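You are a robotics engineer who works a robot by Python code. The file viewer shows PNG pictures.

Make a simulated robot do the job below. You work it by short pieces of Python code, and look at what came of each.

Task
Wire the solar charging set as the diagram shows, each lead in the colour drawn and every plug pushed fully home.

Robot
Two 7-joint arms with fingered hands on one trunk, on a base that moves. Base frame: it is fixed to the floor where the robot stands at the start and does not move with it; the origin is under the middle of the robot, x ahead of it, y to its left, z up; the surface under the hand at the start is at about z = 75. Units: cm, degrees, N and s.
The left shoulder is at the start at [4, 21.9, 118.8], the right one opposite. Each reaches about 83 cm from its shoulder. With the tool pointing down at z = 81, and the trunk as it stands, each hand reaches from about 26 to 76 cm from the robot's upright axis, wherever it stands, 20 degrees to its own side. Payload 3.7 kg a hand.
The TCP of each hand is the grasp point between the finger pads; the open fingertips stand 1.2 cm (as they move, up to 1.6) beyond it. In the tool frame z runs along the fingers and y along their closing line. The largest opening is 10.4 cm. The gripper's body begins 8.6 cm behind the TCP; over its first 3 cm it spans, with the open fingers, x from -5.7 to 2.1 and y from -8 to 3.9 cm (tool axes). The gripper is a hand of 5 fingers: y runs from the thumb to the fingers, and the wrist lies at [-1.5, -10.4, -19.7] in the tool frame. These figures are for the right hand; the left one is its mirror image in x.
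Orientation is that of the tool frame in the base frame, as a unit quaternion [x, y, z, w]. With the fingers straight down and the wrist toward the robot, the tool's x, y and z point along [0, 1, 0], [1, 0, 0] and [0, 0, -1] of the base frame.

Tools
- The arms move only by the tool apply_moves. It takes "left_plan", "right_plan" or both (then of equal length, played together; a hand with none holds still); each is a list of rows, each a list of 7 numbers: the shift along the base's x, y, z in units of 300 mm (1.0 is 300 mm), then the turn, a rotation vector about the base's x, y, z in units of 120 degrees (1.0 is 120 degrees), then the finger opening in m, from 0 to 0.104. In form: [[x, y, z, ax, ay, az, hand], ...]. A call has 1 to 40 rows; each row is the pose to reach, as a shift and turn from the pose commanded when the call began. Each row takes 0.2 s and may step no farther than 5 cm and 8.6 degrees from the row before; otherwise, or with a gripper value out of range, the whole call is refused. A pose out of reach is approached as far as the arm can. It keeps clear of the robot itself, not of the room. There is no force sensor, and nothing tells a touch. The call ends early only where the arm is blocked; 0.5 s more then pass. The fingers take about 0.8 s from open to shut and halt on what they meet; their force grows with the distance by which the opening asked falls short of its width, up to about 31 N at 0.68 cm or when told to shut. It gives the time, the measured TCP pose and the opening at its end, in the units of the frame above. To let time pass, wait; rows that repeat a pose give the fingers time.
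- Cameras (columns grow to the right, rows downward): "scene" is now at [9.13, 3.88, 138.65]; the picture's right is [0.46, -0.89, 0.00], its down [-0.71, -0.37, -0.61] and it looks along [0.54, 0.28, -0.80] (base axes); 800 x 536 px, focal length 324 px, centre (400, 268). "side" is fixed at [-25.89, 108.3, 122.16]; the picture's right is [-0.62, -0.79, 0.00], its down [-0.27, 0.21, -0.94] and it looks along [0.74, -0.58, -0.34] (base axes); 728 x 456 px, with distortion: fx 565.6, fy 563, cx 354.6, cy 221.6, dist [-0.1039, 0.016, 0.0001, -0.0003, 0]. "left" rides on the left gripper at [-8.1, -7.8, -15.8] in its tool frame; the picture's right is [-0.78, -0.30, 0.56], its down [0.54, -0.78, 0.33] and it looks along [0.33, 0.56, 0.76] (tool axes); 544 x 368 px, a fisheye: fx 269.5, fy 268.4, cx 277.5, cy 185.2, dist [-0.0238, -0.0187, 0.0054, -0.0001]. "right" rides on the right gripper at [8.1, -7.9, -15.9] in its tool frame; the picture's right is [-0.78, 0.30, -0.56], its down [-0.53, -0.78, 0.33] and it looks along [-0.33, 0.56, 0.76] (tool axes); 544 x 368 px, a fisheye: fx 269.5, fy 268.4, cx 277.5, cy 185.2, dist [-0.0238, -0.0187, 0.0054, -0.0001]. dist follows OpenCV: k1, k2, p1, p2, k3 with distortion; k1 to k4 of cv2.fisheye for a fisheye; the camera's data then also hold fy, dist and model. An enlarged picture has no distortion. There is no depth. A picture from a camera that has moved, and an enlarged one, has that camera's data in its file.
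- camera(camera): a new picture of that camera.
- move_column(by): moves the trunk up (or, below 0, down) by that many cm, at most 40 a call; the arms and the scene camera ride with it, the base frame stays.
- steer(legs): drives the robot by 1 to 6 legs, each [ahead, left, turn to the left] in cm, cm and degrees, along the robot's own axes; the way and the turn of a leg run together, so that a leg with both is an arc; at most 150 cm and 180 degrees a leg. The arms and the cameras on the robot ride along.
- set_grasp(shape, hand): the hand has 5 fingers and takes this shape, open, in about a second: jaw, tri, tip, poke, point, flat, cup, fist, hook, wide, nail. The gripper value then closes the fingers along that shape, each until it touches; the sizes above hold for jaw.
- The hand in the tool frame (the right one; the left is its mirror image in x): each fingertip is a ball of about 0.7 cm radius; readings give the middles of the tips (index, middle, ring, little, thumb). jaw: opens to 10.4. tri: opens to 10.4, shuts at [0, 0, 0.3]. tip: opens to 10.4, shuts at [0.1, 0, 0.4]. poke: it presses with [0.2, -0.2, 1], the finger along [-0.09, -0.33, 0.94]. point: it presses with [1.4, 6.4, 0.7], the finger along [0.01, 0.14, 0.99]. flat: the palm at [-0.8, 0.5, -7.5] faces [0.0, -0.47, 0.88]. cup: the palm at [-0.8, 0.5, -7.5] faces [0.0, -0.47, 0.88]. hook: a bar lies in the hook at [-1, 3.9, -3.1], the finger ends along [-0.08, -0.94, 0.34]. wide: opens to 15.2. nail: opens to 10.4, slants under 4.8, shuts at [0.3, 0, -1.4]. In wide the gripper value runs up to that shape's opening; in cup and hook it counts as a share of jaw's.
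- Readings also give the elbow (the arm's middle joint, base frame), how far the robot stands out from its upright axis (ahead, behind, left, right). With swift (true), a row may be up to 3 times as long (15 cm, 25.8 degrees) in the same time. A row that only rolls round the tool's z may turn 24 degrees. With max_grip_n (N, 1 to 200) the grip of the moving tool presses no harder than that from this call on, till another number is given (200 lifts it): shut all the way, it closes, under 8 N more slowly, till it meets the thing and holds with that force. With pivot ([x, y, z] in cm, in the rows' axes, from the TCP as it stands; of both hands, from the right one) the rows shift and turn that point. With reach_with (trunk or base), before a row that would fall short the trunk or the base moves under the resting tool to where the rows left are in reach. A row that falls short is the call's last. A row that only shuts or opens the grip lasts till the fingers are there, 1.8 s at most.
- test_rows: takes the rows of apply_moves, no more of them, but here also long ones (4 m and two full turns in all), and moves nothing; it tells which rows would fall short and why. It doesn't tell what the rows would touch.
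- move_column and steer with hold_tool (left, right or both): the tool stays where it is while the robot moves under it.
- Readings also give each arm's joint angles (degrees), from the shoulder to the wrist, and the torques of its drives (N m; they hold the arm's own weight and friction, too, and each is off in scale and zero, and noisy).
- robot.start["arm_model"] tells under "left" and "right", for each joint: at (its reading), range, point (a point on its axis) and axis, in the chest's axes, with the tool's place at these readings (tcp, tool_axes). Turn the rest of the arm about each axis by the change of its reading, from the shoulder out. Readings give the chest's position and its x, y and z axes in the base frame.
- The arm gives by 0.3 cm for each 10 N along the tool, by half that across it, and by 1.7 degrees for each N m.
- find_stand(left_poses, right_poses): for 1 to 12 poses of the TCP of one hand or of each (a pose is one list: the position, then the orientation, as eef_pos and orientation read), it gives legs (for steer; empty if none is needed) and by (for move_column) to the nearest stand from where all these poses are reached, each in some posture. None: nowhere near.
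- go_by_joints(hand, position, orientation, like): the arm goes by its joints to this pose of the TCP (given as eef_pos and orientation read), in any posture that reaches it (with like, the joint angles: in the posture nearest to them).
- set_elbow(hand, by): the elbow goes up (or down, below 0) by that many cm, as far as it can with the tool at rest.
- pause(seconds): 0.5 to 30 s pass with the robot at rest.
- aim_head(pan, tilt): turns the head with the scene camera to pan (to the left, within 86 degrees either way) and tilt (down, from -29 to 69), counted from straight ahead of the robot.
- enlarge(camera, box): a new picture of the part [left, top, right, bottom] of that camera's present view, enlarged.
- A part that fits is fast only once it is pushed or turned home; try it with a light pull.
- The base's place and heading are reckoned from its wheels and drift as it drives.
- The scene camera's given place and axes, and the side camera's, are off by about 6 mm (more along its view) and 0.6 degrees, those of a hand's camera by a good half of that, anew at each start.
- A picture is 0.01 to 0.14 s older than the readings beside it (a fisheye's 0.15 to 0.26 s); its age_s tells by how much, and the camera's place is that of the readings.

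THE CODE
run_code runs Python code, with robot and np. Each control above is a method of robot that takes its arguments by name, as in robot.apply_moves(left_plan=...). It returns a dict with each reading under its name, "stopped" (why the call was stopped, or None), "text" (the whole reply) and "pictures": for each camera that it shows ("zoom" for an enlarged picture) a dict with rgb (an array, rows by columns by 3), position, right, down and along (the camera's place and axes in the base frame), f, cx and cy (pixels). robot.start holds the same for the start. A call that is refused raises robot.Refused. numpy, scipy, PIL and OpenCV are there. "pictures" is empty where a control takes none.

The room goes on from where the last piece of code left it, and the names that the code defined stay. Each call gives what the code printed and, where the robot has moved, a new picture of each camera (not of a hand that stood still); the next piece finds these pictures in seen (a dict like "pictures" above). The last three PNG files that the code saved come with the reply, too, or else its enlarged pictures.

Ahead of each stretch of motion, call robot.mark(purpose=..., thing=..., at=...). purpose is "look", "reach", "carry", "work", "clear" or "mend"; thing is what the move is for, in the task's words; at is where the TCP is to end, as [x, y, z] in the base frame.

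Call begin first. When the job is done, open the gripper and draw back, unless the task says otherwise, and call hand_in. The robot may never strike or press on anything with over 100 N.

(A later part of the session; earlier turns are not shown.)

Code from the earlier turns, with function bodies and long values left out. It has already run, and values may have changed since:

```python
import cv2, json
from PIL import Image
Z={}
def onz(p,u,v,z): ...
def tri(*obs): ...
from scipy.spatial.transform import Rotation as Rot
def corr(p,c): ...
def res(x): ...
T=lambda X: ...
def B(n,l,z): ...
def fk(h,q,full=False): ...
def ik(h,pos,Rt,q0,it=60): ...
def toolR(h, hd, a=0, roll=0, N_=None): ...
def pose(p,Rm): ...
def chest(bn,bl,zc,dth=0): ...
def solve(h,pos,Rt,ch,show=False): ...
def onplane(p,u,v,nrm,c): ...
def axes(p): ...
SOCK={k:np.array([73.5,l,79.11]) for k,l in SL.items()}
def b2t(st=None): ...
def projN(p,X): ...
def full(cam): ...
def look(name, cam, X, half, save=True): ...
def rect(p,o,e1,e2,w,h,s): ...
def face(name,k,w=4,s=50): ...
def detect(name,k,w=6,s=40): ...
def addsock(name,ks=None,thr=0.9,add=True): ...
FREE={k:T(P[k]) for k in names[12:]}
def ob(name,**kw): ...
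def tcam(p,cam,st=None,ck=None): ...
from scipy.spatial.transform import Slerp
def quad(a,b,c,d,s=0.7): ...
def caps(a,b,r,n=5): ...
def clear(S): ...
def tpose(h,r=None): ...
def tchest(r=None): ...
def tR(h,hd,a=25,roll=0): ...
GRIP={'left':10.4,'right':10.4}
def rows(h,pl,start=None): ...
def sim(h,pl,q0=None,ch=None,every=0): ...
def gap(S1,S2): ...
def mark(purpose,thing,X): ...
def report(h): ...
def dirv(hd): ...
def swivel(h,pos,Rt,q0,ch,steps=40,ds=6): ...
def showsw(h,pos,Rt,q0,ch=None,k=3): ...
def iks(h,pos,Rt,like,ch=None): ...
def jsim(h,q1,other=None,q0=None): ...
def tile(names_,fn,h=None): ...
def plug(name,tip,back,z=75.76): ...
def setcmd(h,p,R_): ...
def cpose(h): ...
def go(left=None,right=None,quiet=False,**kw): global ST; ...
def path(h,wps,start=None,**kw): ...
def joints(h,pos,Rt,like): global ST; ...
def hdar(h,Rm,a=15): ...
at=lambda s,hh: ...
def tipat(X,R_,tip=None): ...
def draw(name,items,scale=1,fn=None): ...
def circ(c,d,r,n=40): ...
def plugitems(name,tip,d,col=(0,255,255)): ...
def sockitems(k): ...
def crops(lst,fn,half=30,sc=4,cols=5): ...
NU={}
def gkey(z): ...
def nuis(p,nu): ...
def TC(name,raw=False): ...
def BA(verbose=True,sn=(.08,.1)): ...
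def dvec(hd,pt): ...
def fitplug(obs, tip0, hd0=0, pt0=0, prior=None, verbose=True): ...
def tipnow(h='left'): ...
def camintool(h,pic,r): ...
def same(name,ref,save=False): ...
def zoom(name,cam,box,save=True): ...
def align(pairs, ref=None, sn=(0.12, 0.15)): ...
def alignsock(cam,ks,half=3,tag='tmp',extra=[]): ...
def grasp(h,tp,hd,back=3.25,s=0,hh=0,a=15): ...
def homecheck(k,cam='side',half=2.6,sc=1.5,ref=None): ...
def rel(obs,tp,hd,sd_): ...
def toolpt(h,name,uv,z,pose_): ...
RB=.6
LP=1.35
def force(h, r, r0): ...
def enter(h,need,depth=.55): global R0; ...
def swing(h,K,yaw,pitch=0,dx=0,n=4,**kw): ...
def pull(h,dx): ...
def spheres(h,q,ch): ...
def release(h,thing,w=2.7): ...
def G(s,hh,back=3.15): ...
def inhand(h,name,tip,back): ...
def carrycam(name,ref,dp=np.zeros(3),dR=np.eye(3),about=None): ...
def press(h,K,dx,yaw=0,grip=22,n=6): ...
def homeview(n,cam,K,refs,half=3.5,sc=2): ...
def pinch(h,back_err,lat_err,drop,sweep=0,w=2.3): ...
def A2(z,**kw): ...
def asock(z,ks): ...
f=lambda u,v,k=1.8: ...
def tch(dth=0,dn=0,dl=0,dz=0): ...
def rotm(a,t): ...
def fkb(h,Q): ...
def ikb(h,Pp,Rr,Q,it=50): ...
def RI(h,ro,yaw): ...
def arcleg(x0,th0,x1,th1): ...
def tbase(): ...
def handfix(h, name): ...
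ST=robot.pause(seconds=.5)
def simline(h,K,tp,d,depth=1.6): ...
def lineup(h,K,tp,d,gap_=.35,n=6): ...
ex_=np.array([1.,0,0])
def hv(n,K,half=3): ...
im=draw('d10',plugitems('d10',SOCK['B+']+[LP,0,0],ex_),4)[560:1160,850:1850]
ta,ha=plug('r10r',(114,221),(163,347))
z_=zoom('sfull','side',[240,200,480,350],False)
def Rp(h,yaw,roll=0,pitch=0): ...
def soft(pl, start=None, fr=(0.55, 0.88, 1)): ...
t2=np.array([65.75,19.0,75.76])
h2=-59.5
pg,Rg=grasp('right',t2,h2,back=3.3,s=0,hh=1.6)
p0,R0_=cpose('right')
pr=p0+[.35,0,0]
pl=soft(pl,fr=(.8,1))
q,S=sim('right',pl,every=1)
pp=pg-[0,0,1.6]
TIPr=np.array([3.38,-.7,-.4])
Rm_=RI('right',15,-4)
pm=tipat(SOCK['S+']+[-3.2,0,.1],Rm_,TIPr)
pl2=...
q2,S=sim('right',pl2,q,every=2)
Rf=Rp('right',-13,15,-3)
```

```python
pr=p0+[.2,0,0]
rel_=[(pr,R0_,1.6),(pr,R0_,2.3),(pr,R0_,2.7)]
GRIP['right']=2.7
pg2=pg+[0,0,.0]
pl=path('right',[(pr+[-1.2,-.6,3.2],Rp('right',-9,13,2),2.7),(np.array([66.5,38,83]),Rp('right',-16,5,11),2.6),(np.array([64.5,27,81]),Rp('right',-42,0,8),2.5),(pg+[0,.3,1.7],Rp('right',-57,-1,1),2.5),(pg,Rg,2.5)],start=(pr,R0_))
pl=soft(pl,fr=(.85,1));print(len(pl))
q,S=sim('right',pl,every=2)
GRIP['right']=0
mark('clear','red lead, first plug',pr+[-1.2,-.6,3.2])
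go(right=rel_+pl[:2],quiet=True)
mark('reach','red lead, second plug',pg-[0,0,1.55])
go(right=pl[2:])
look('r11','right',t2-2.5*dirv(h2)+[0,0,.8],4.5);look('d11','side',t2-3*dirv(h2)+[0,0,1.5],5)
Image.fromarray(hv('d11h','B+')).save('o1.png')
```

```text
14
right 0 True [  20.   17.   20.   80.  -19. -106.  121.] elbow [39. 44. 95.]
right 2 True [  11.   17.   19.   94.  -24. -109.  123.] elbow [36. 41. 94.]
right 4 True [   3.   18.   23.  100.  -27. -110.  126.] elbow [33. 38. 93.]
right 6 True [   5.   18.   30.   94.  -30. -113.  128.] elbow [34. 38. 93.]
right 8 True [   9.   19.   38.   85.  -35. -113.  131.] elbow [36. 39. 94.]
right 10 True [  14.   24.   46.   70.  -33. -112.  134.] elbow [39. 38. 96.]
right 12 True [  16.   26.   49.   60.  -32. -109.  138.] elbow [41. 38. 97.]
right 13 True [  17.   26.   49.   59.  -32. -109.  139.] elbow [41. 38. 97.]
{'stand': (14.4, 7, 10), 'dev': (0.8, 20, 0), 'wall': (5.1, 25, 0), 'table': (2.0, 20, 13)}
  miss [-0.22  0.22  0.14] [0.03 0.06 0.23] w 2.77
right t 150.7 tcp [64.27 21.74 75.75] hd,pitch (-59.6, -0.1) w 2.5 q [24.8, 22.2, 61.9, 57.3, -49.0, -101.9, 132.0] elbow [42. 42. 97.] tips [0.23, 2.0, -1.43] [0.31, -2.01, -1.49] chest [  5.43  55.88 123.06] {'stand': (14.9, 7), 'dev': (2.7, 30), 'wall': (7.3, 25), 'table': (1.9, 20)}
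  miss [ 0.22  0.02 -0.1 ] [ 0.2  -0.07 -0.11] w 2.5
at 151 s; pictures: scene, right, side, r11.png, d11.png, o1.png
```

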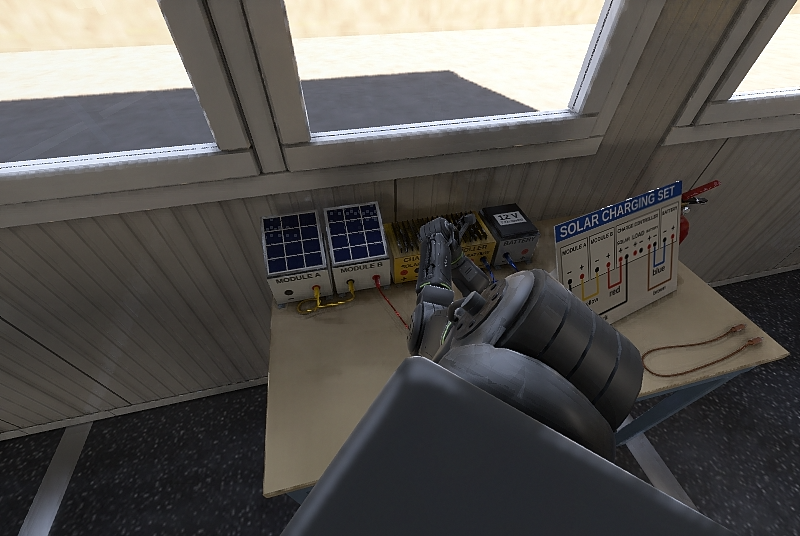

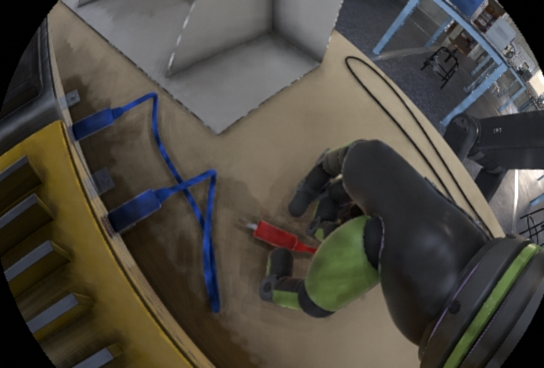

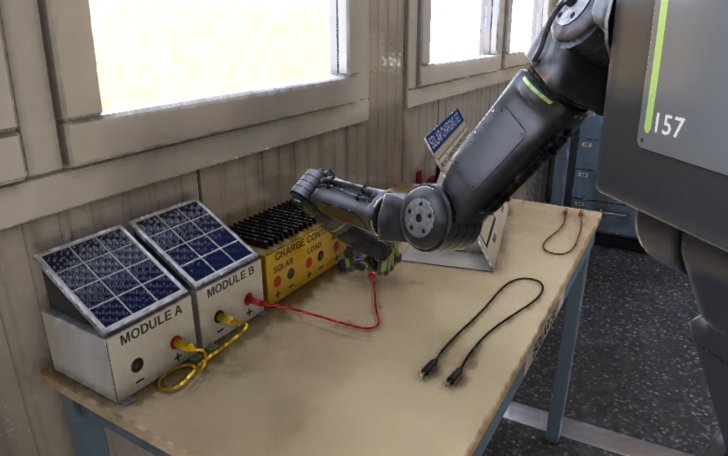

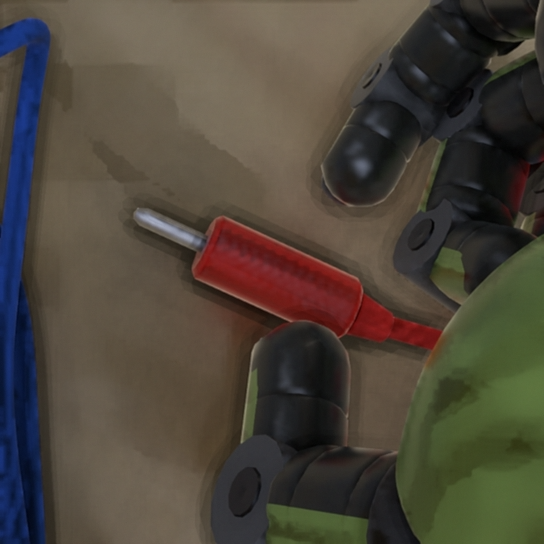

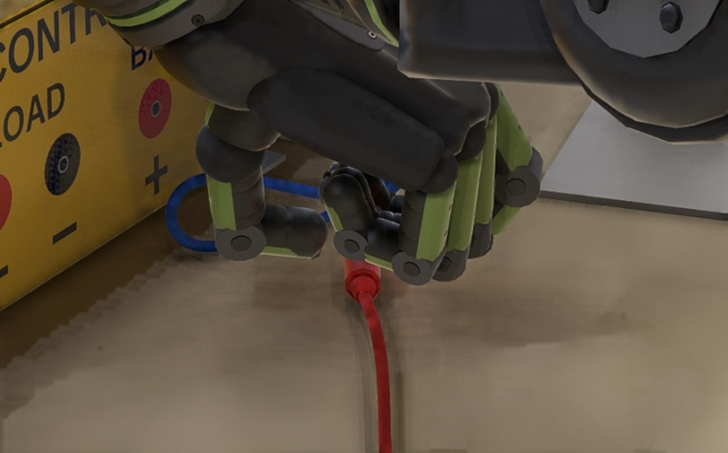

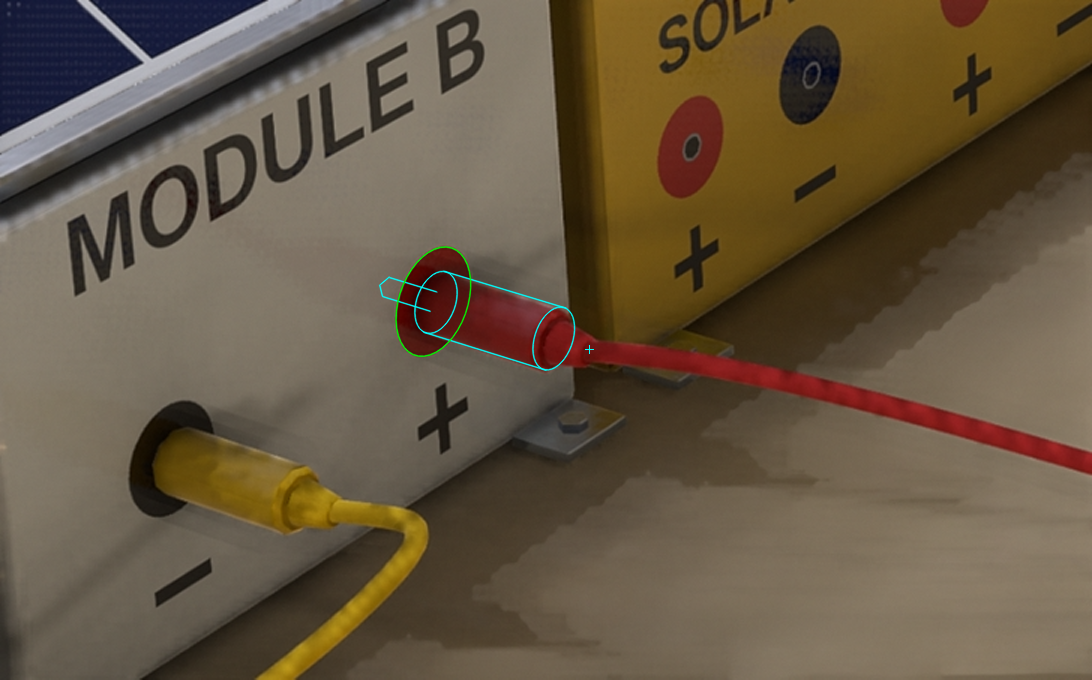

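```python
look('r11b','right',np.array([70,13,75.5]),5,False)
uv=projN(TC('r11b'),np.array([FREE['bC2'],FREE['bT1']]));print(uv)
look('r11c','right',FREE['dback'],3,False);uv2=projN(TC('r11c'),FREE['dback']);print(uv2)
look('r11t','right',FREE['bT2'],3,False);uv3=projN(TC('r11t'),FREE['bT2']);print(uv3)
crops([('r11b',*uv[0]),('r11b',*uv[1]),('r11c',*uv2[0]),('r11t',*uv3[0]),('r11',135,214),('r11',390,328)],'t1',half=40,sc=4,cols=3)
```

```text
[[237.23 382.62]
 [158.24 259.95]]
[[289.69 294.1 ]]
[[332.69 310.28]]
at 151 s; pictures: t1.png
```

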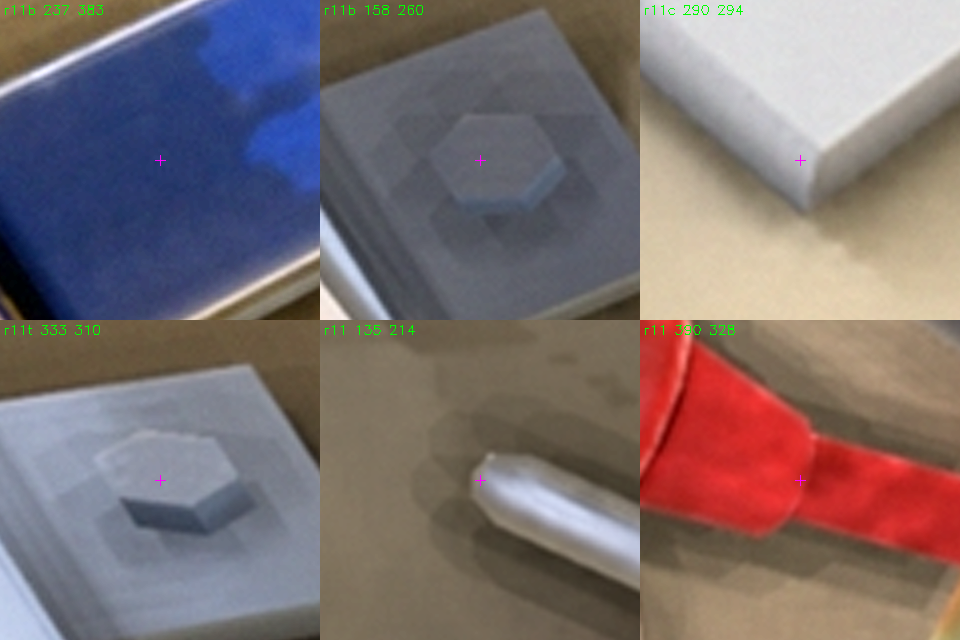

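```python
align(A2('r11b',bT1=(161.5,259))+A2('r11t',bT2=(334.5,307))+[('r11c',FREE['dback'],np.array([293.5,296.]))])
t2,h2n=plug('r11',(134.5,214),(388,328))
ph,Rh=handfix('right','r11');print(ph,hdar('right',Rh),cpose('right')[0])
pgn,Rgn=grasp('right',t2,h2n,back=3.3,s=0,hh=1.6)
e=ph-pgn;be=-(e@dirv(h2n));le=e@Rgn[:,1];print('back err',be,'lat err',le,'z',e[2],h2n)
# cross-check in the side view: relief end
print(projN(TC('d11'),t2-5.1*dirv(h2n)))
```

```text
align r11b [ 0.1  -0.11  0.03  0.29  0.18  0.04] res 0.017
plug r11 [65.85 18.96 75.76] len 5.23 hd -59.2
[64.32 21.71 75.8 ] (-59.6, -0.5) [64.05 21.72 75.84]
back err -0.059632273099640705 lat err -0.1704620593098905 z -0.043704719862674324 -59.16097039086936
[[365.31 295.1 ]]
at 151 s; pictures: none, as the robot has not moved
```

```python
pinch('right',be,le+.05,1.45)
look('r12','right',t2-2.5*dirv(h2)+[0,0,.5],4.5);look('d12','side',t2-3*dirv(h2)+[0,0,1.5],5)
```

```text
right t 153.3 tcp [64.06 21.74 74.46] hd,pitch (-59.6, -0.1) w 0.66 q [24.5, 22.2, 62.2, 55.0, -48.7, -100.1, 133.6] elbow [42. 42. 98.] tips [0.4, 0.9, -1.43] [0.34, -1.25, -1.51] chest [  5.45  55.88 123.06] {'stand': (15.4, 7), 'dev': (1.9, 30), 'wall': (7.8, 25), 'table': (0.6, 20)}
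  miss [0.14 0.03 0.06] [ 0.2  -0.07 -0.11] w 0.66
at 153 s; pictures: scene, right, side, r12.png, d12.png
```

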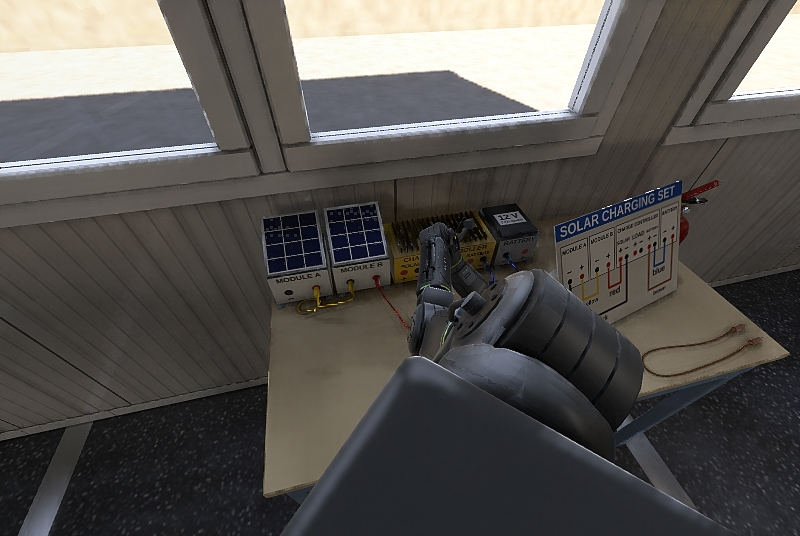

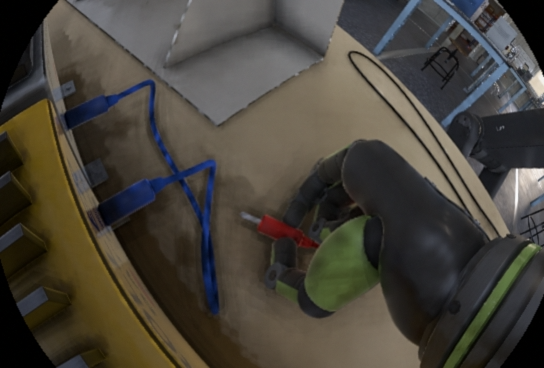

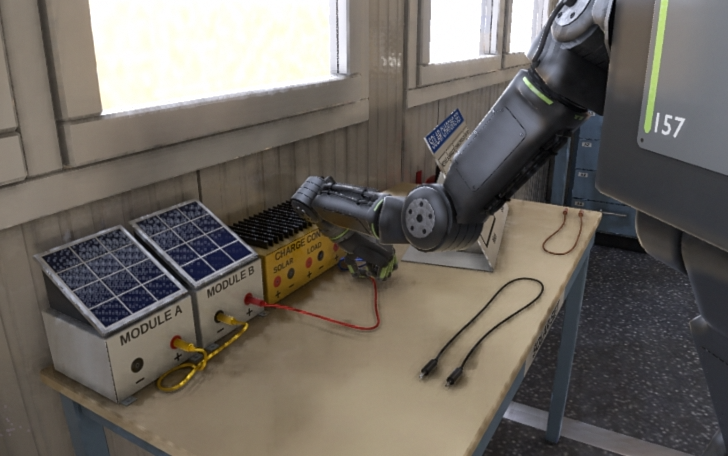

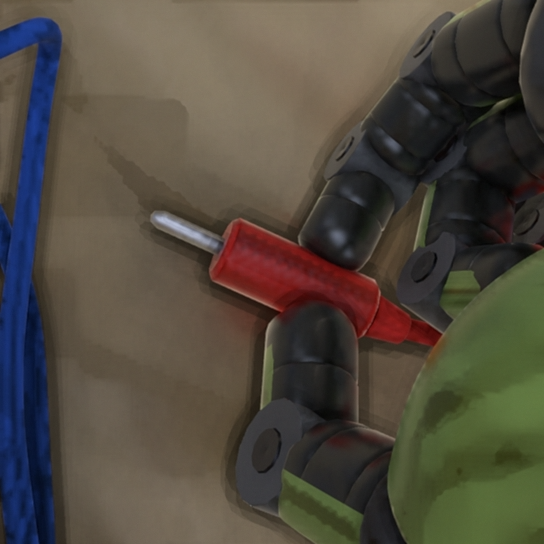

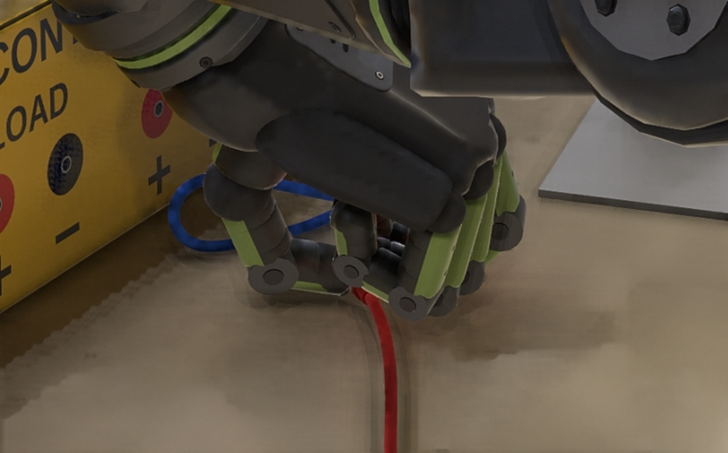

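```python
TIPr=np.array([3.35,-.3,-.45])
pc,Rc_=cpose('right');Rm_=RI('right',15,11)
pm=tipat(SOCK['S+']+[-3.0,-.4,.15],Rm_,TIPr)
lift=[(pc+[0,0,.5],Rc_,0),(pc+[0,.1,1.4],Rp('right',-58.5),0)]
pl=lift+path('right',[(pc+[-.2,2,4.2],Rp('right',-48,2,3),0),(np.array([65,31,79.6]),Rp('right',-17,9,4),0),(pm,Rm_,0)],start=lift[-1][:2],v=3.2)
pl=soft(pl,fr=(.85,1))
print(len(pl));q,S=sim('right',pl,every=3)
mark('carry','red lead, second plug to SOLAR +',tipat(SOCK['S+']-[.35,0,0],RI('right',15,-3),TIPr))
go(right=pl,max_grip_n=14)
look('r13','right',SOCK['S+']-[3,0,0],6);look('d13','side',SOCK['S+']-[3.5,0,0],5)
```

```text
15
right 0 True [  24.   22.   62.   57.  -49. -101.  133.] elbow [42. 42. 97.]
right 3 True [  19.   14.   58.   77.  -49. -103.  121.] elbow [38. 44. 95.]
right 6 True [ 13.   7.  53.  92. -42. -98. 107.] elbow [33. 45. 93.]
right 9 True [  9.   4.  50.  99. -32. -92.  94.] elbow [31. 44. 92.]
right 12 True [  8.   5.  46.  98. -22. -86.  84.] elbow [30. 44. 92.]
right 14 True [  8.   5.  46.  97. -21. -86.  82.] elbow [30. 44. 92.]
{'stand': (14.6, 7, 2), 'dev': (2.3, 30, 0), 'wall': (7.6, 25, 1), 'table': (1.1, 20, 0)}
right t 156.7 tcp [67.64 38.69 77.99] hd,pitch (10.7, 2.9) w 0.53 q [3.1, 10.5, 39.2, 96.8, -14.7, -88.2, 89.5] elbow [30. 40. 93.] tips [0.4, 0.9, -1.43] [0.32, -1.1, -1.47] chest [  5.39  55.89 123.06] {'stand': (24.6, 10), 'dev': (4.5, 23), 'wall': (11.7, 24), 'table': (3.2, 23)}
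  miss [0.14 0.15 0.21] [ 0.22 -0.01  0.04] w 0.53
at 157 s; pictures: scene, right, side, r13.png, d13.png
```

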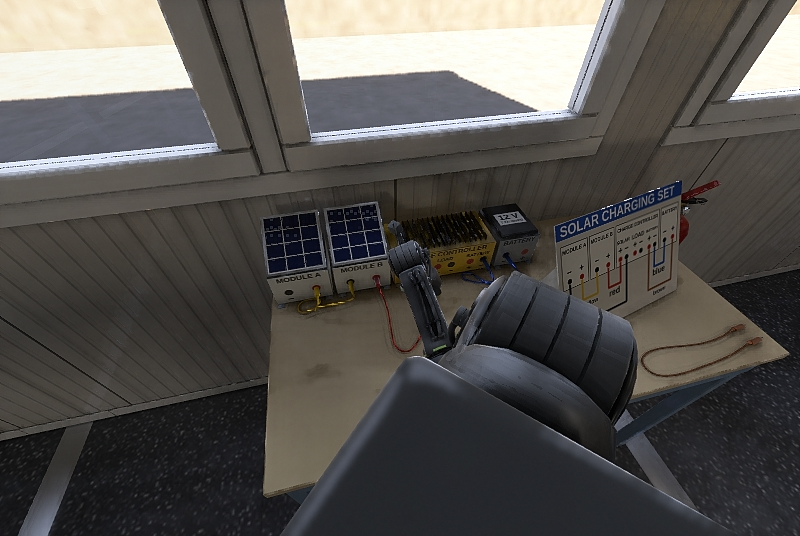

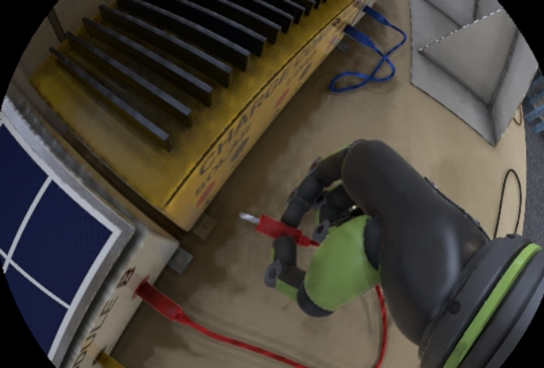

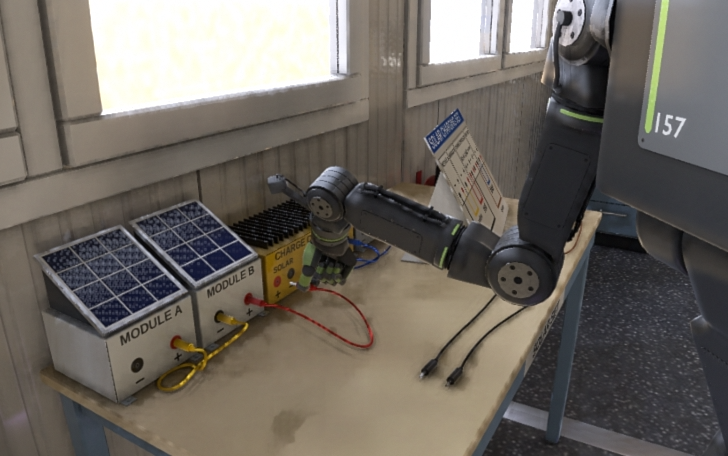

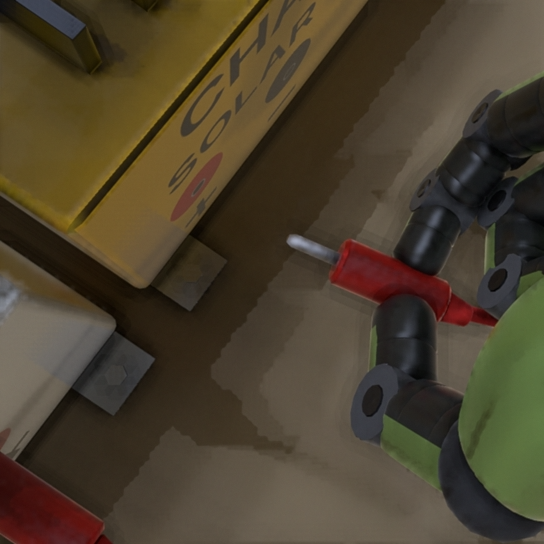

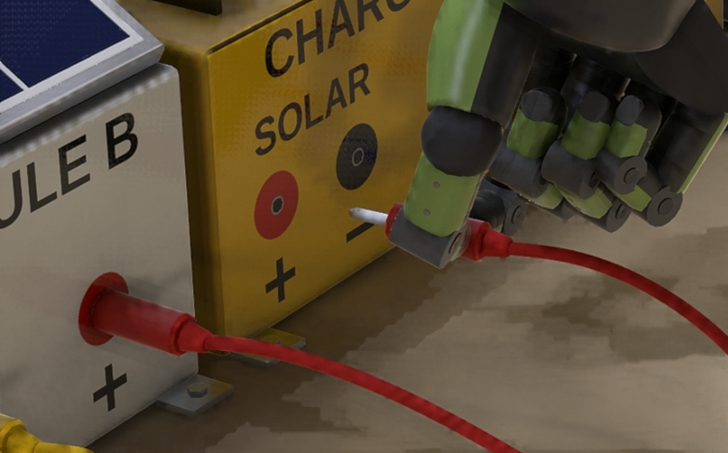

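```python
look('r13p','right',SOCK['S+']-[5.2,.8,0],3.6,False)
print(detect('r13','S+'),detect('r13','S-'),detect('d13','S+'),detect('d13','S-'))
crops([('r13',199,186),('r13',117,374),('r13',195,274),('d13',197,386),('d13',277,205),('d13',350,212),('d13',396,222),('d13',478,240),('d13',510,247),('r13',289,69)],'t1',half=24,sc=6)
Image.fromarray(cv2.resize(Z['r13p']['rgb'],None,fx=1.5,fy=1.5,interpolation=cv2.INTER_CUBIC)).save('t2.png')
```

```text
(array([196.76, 186.49]), 0.96903395652771, array([ 0.  ,  0.08, -0.03])) (array([287.63,  70.73]), 0.9587507247924805, array([0.  , 0.15, 0.1 ])) (array([276.08, 204.74]), 0.9886170625686646, array([ 0., -0., -0.])) (array([356.49, 156.6 ]), 0.9469858407974243, array([ 0.  , -0.  , -0.01]))
at 157 s; pictures: t1.png, t2.png
```

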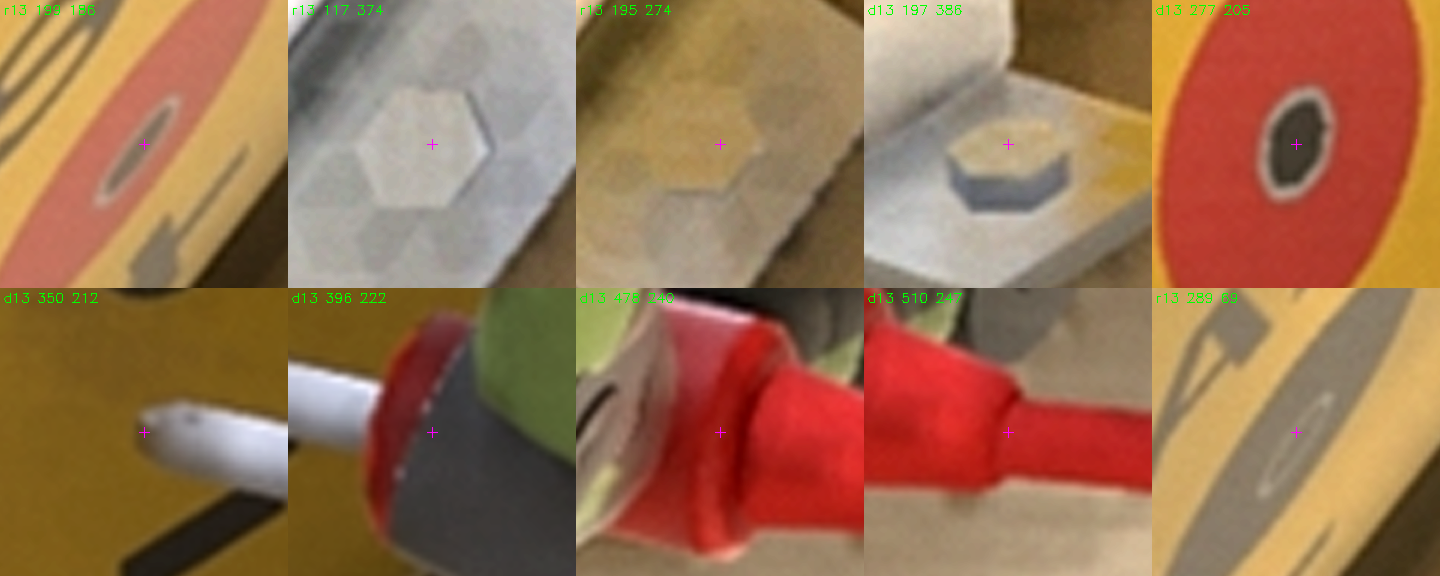

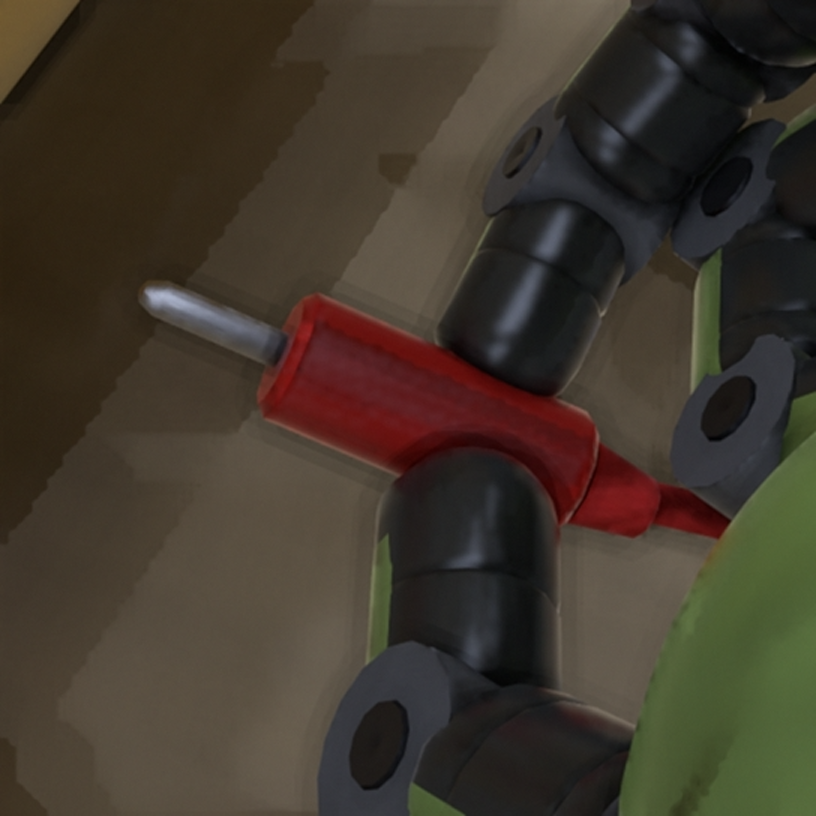

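```python
align(asock('r13',['S+','S-'])+A2('r13',bB2=(115.3,374.7),bC1=(191.2,273.3)))
s15=lambda u,v:((u+.5)/1.5-.5,(v+.5)/1.5-.5)
tp,d=fitplug([('r13p','pt',0,*s15(143,295)),('r13p','e',RB,*s15(325,296)),('r13p','e',RB,*s15(435,343)),('r13p','e',RB,*s15(585,408)),('r13p','e',RB,*s15(268,420)),('r13p','e',RB,*s15(395,472)),('r13p','pt',5.1,*s15(648,509)),
 ('d13','pt',0,349,211),('d13','e',RB,399,202),('d13','e',RB,483,220.5),('d13','e',RB,474,259.7),('d13','pt',5.1,508.5,247)],SOCK['S+']-[3,.4,0],12,3)
ph,Rh=handfix('right','r13');print(ph,cpose('right')[0],Rh.T@(tp-ph),Rh.T@d)
Image.fromarray(np.hstack([draw('r13p',plugitems('r13p',tp,d),1.25),draw('d13',plugitems('d13',tp,d)+sockitems('S+'),1.5)[:680]])).save('o1.png')
simline('right','S+',tp,d)
```

```text
S+ 0.97 S- 0.96 align r13 [-0.02 -0.07  0.03 -0.02 -0.09 -0.22] res 0.016
tip [70.84 39.3  79.47] hd,pitch [12.73  4.55] rscale 1.002 +- [0.02 0.02 0.03 0.41 0.48] maxres 1.1
[67.64 38.62 78.02] [67.5  38.54 77.77] [ 3.55 -0.41 -0.3 ] [ 0.97 -0.05  0.24]
right 3 True [ 16.  14.  38.  81. -22. -93.  99.] elbow [37. 43. 94.]
{'stand': (25.2, 10, 0), 'dev': (1.0, 20, 3), 'wall': (5.2, 25, 3), 'table': (3.1, 23, 0)}
[(20, 1.0), (23, 1.3), (7, 1.4), (19, 1.4), (22, 1.7), (6, 1.7)]
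at 157 s; pictures: o1.png
```

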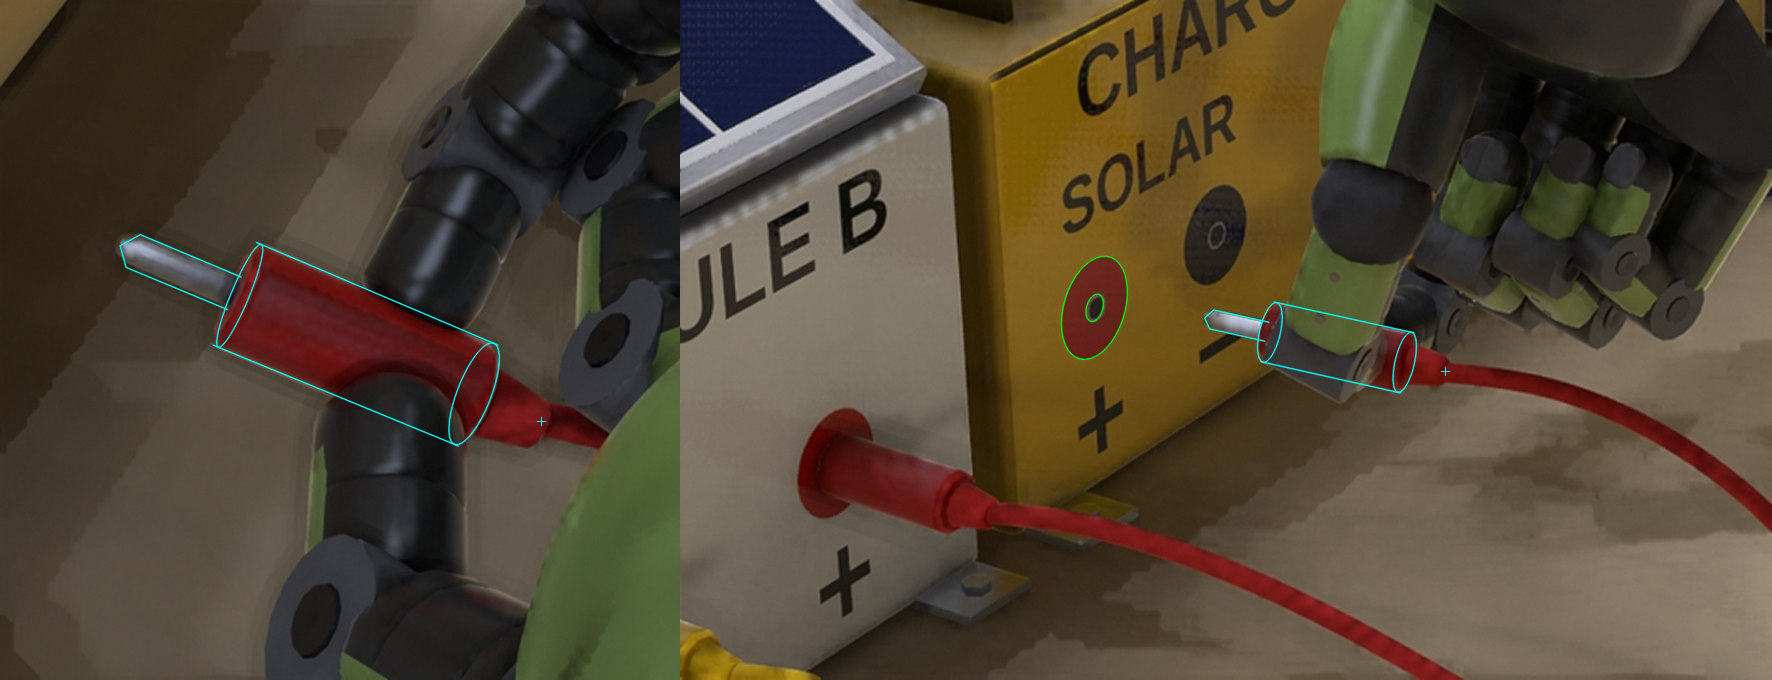

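```python
tp0,d0=tp,d
tgt,dR=lineup('right','S+',tp,d,n=4)
look('r14','right',SOCK['S+']-[1.8,-3,0],7,False);look('d14','side',SOCK['S+']-[3,0,0],3,False)
carrycam('r14','r13',dp=tgt-tp0,dR=dR,about=tp0);print(NU[gkey('r14')])
look('r14p','right',SOCK['S+']-[1.8,0,0],3.5,False);look('r14y','right',SOCK['B+']-[2,0,0],3,False)
a=draw('r14p',plugitems('r14p',tgt,ex_)+[(np.array([FREE['bC1']]),(255,0,255))],1.5);b=draw('r14y',plugitems('r14y',SOCK['B+']+[LP,0,0],ex_)+[(np.array([FREE['bB2']]),(255,0,255))],1.5)
Image.fromarray(np.hstack([a,b])).save('o1.png')
draw('d14',plugitems('d14',tgt,ex_)+sockitems('S+')+plugitems('d14',SOCK['B+']+[LP,0,0],ex_),2,'o2')
```

```text
right t 157.8 tcp [69.73 39.7  77.84] hd,pitch (-2.2, -1.8) w 0.52 q [12.8, 13.1, 37.2, 86.1, -21.2, -95.7, 99.9] elbow [35. 43. 94.] tips [0.4, 0.9, -1.43] [0.32, -1.1, -1.47] chest [  5.48  55.85 122.95] {'stand': (27.0, 10), 'dev': (2.6, 20), 'wall': (6.9, 25), 'table': (3.1, 23)}
  miss [0.13 0.22 0.14] [ 0.18  0.04 -0.16] w 0.52
[ 0.17 -0.08  0.04  0.17 -0.19  0.08]
at 158 s; pictures: scene, right, side, o1.png, o2.png
```

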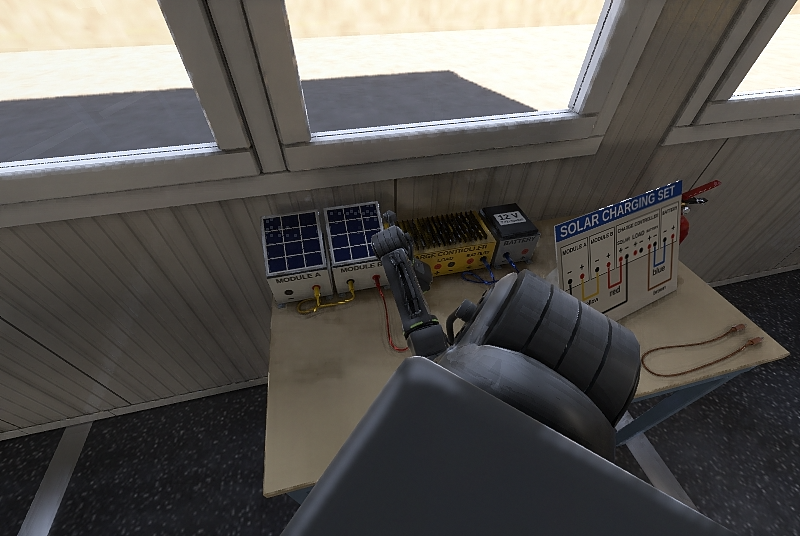

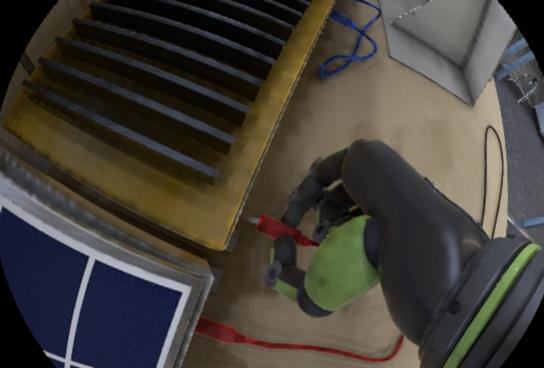

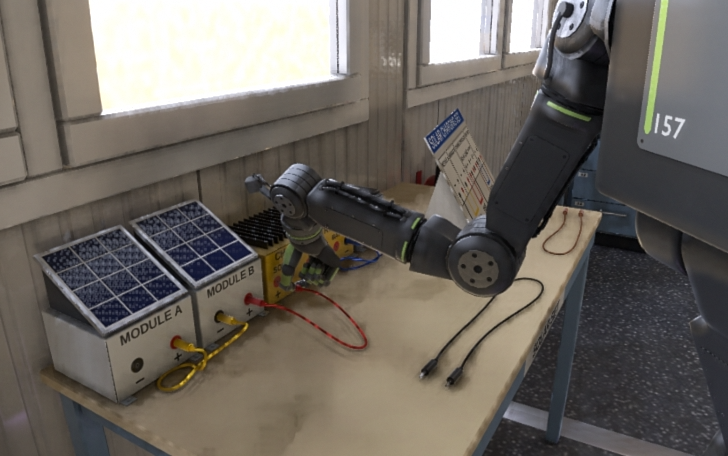

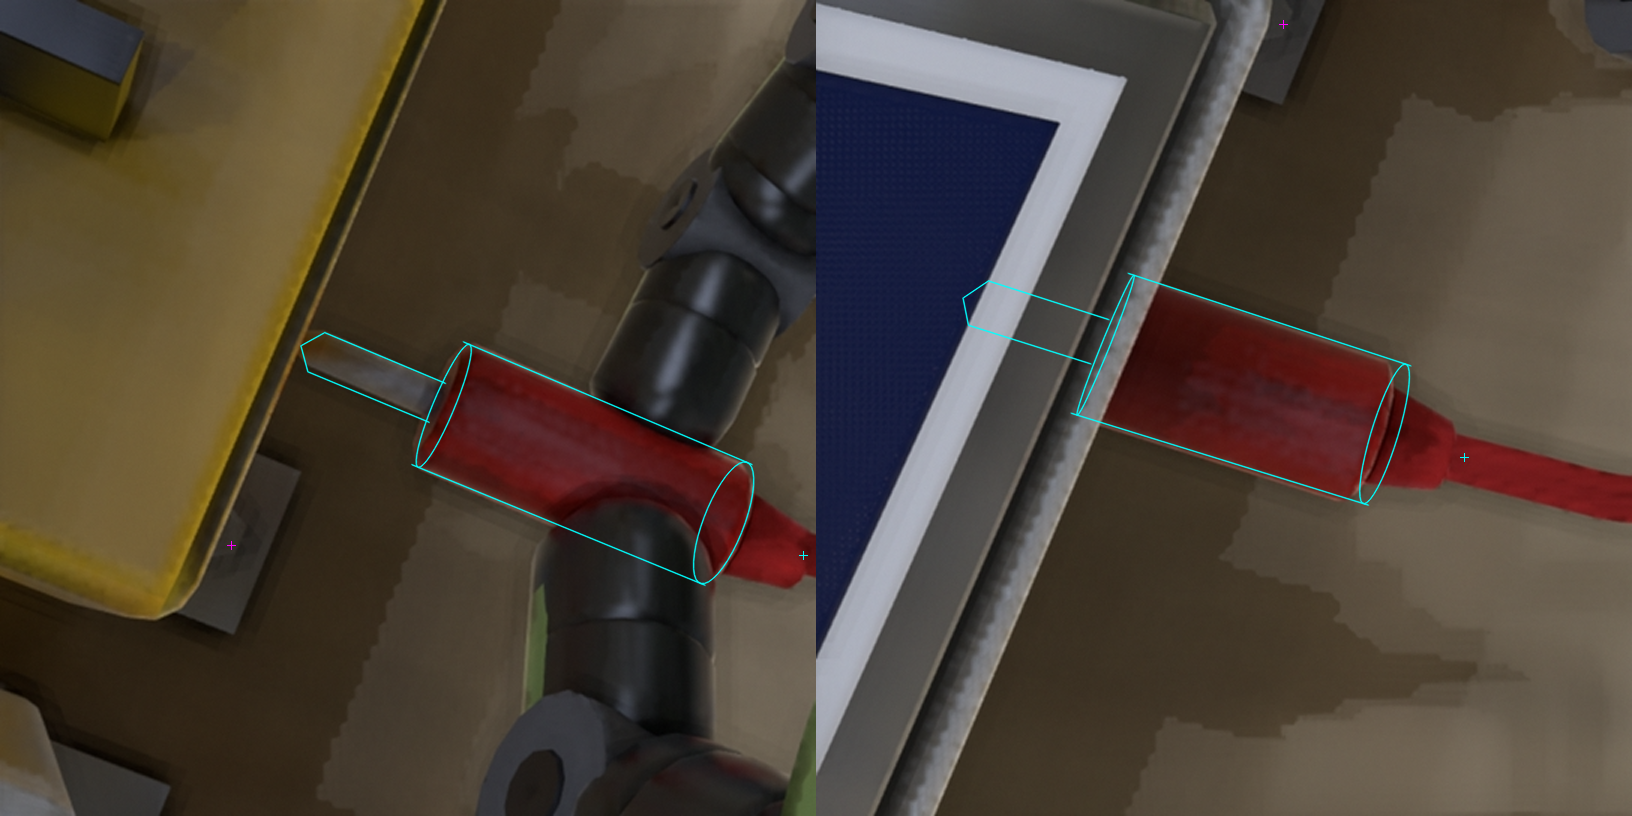

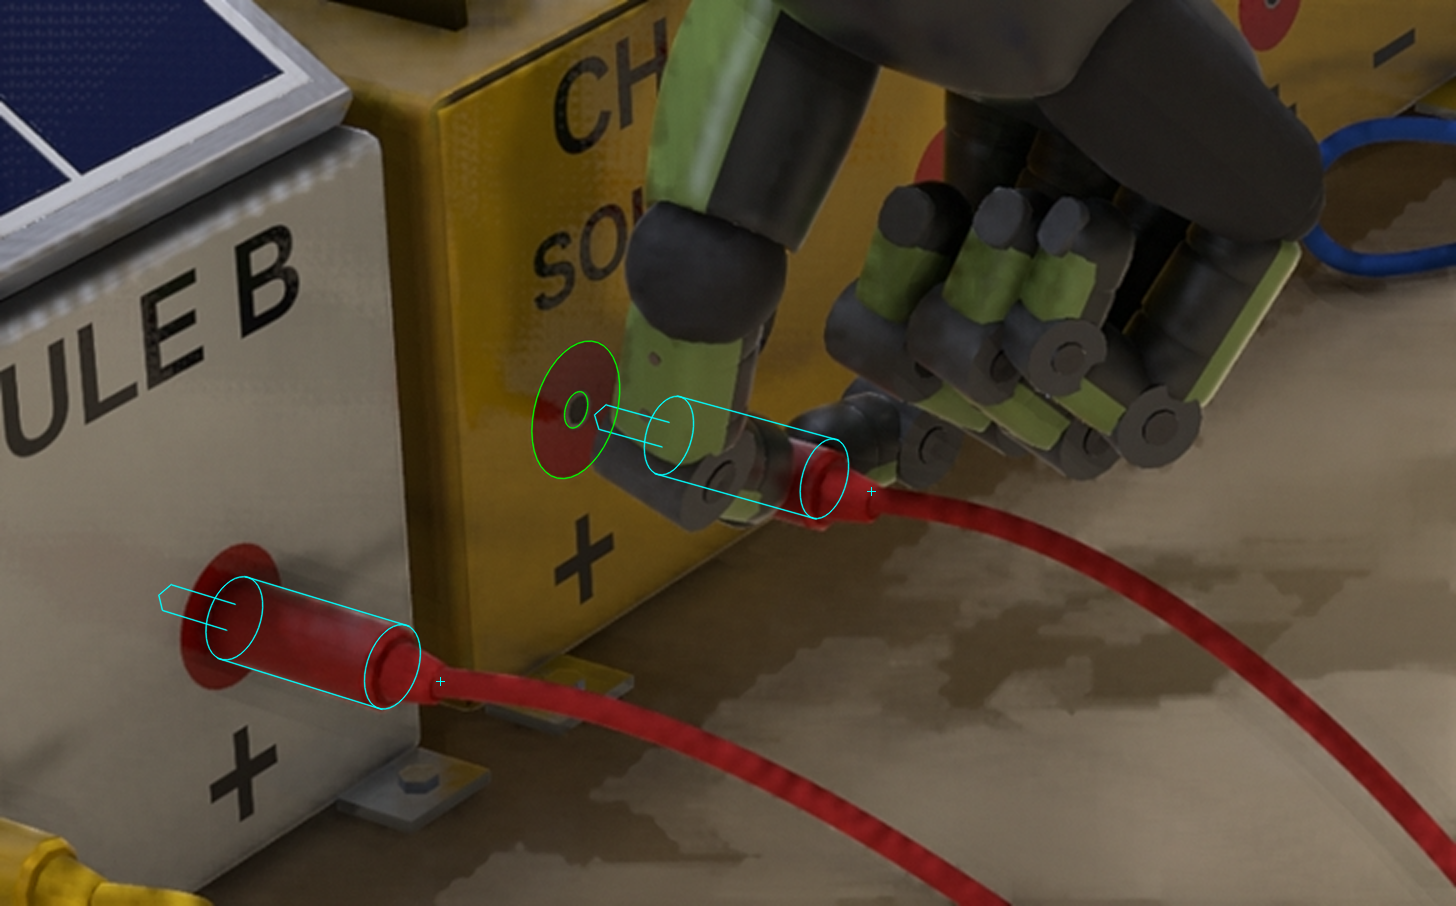

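```python
mark('work','red lead, second plug into SOLAR +',cpose('right')[0]+[2.2,0,0])
F=enter('right',[.47,0,.11])
def sv(n,K,depth=None,fn='o2'):
    depth=LP if depth is None else depth
    look(n,'side',SOCK[K]-[3,0,0],3,False);im=draw(n,plugitems(n,SOCK[K]+[depth,0,0],ex_),4)
    u,v=(projN(TC(n),SOCK[K]-[2,0,0])[0]*4).astype(int);im=im[max(v-300,0):v+300,max(u-500,0):u+500];Image.fromarray(im).save(fn+'.png');return im
sv('d15','S+',.55)
look('r15','right',SOCK['S+']-[1.8,0,0],3.5)
```

```text
miss [-0.09  0.2   0.1 ] [-0.05  0.07 -0.07] w 0.52
force [ 3.91  0.07 -0.21]
at 159 s; pictures: scene, right, side, o2.png, r15.png
```

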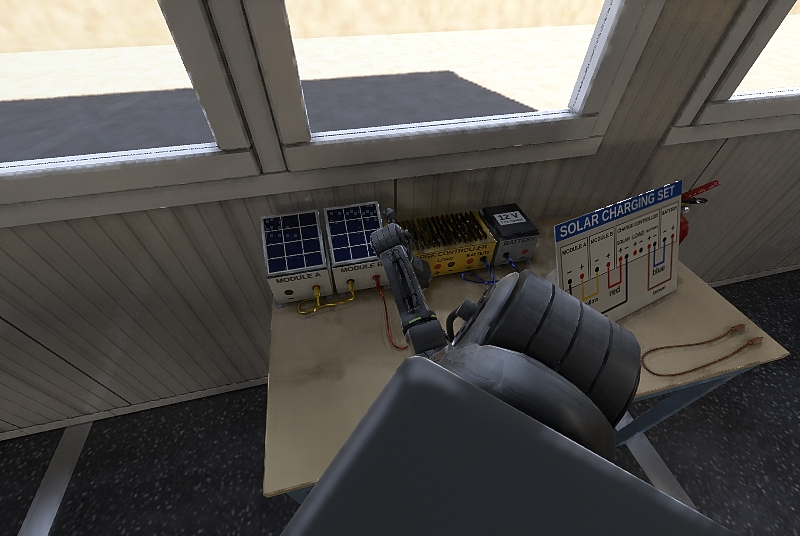

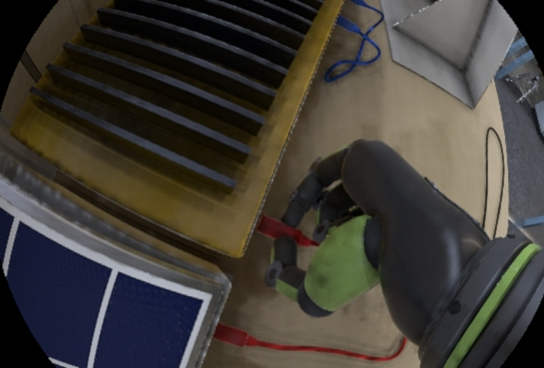

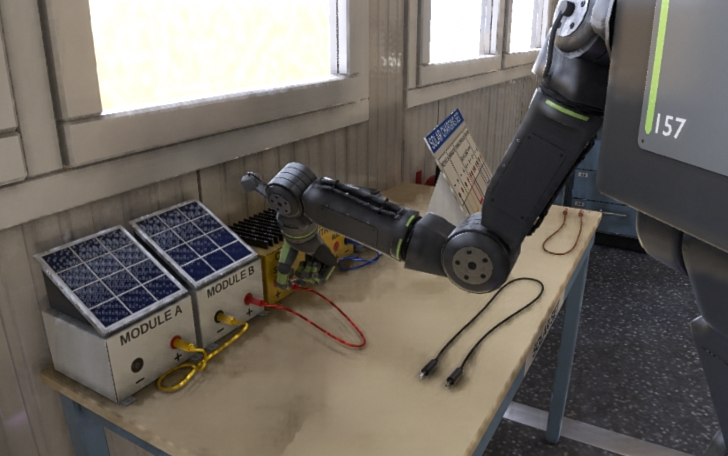

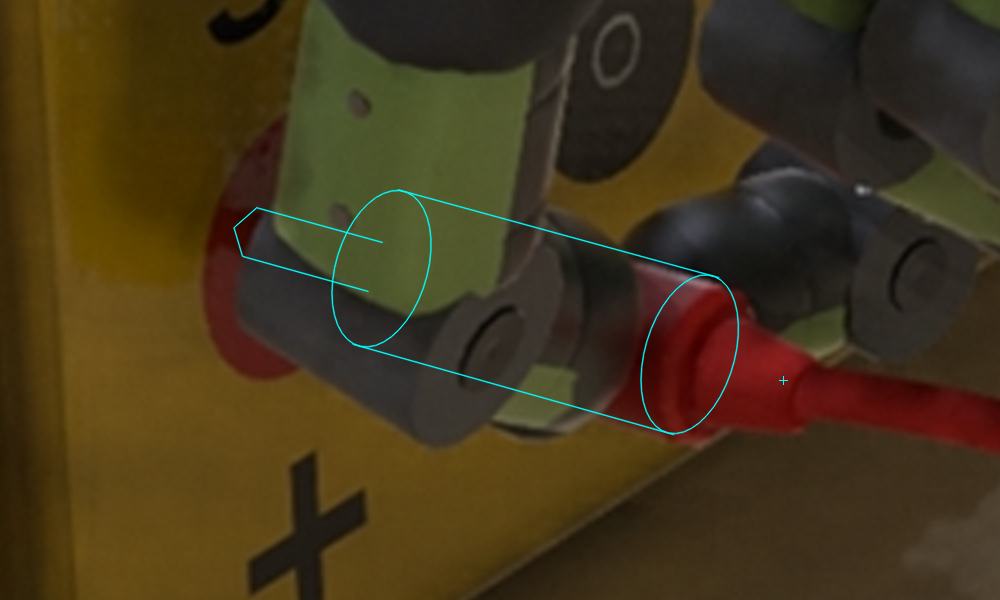

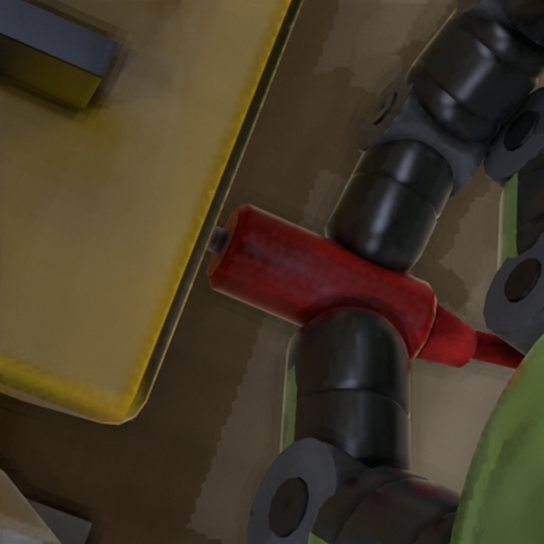

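```python
def press(h,K,dx,yaw=0,grip=22,n=6,pitch=0,dz=0):
    pc,Rc_=cpose(h);c=SOCK[K].copy();pl=[]
    for t in 1-(1-np.linspace(0,1,n+1)[1:])**1.4:
        dR=Rot.from_rotvec(np.radians([0,-pitch*t,yaw*t])).as_matrix();pl.append((c+dR@(pc+[dx*t,0,0]-c)+[0,0,dz*t],dR@Rc_,0))
    go(**{h:pl},quiet=True,max_grip_n=grip);F=force(h,ST,R0);print('force',F,ST[h+'_fingertips'][0],ST[h+'_fingertips'][4]);return F
F=press('right','S+',1.4,yaw=-4,pitch=-1.5,dz=.03)
sv('d16','S+');look('r16','right',SOCK['S+']-[1.8,0,0],3.5)
```

```text
miss [-0.36  0.25 -0.02] [-0.09 -0.09 -0.16] w 0.45
force [10.64  1.06 -0.27] [0.37, 0.77, -1.3] [0.16, -1.22, -1.48]
at 161 s; pictures: scene, right, side, o2.png, r16.png
```

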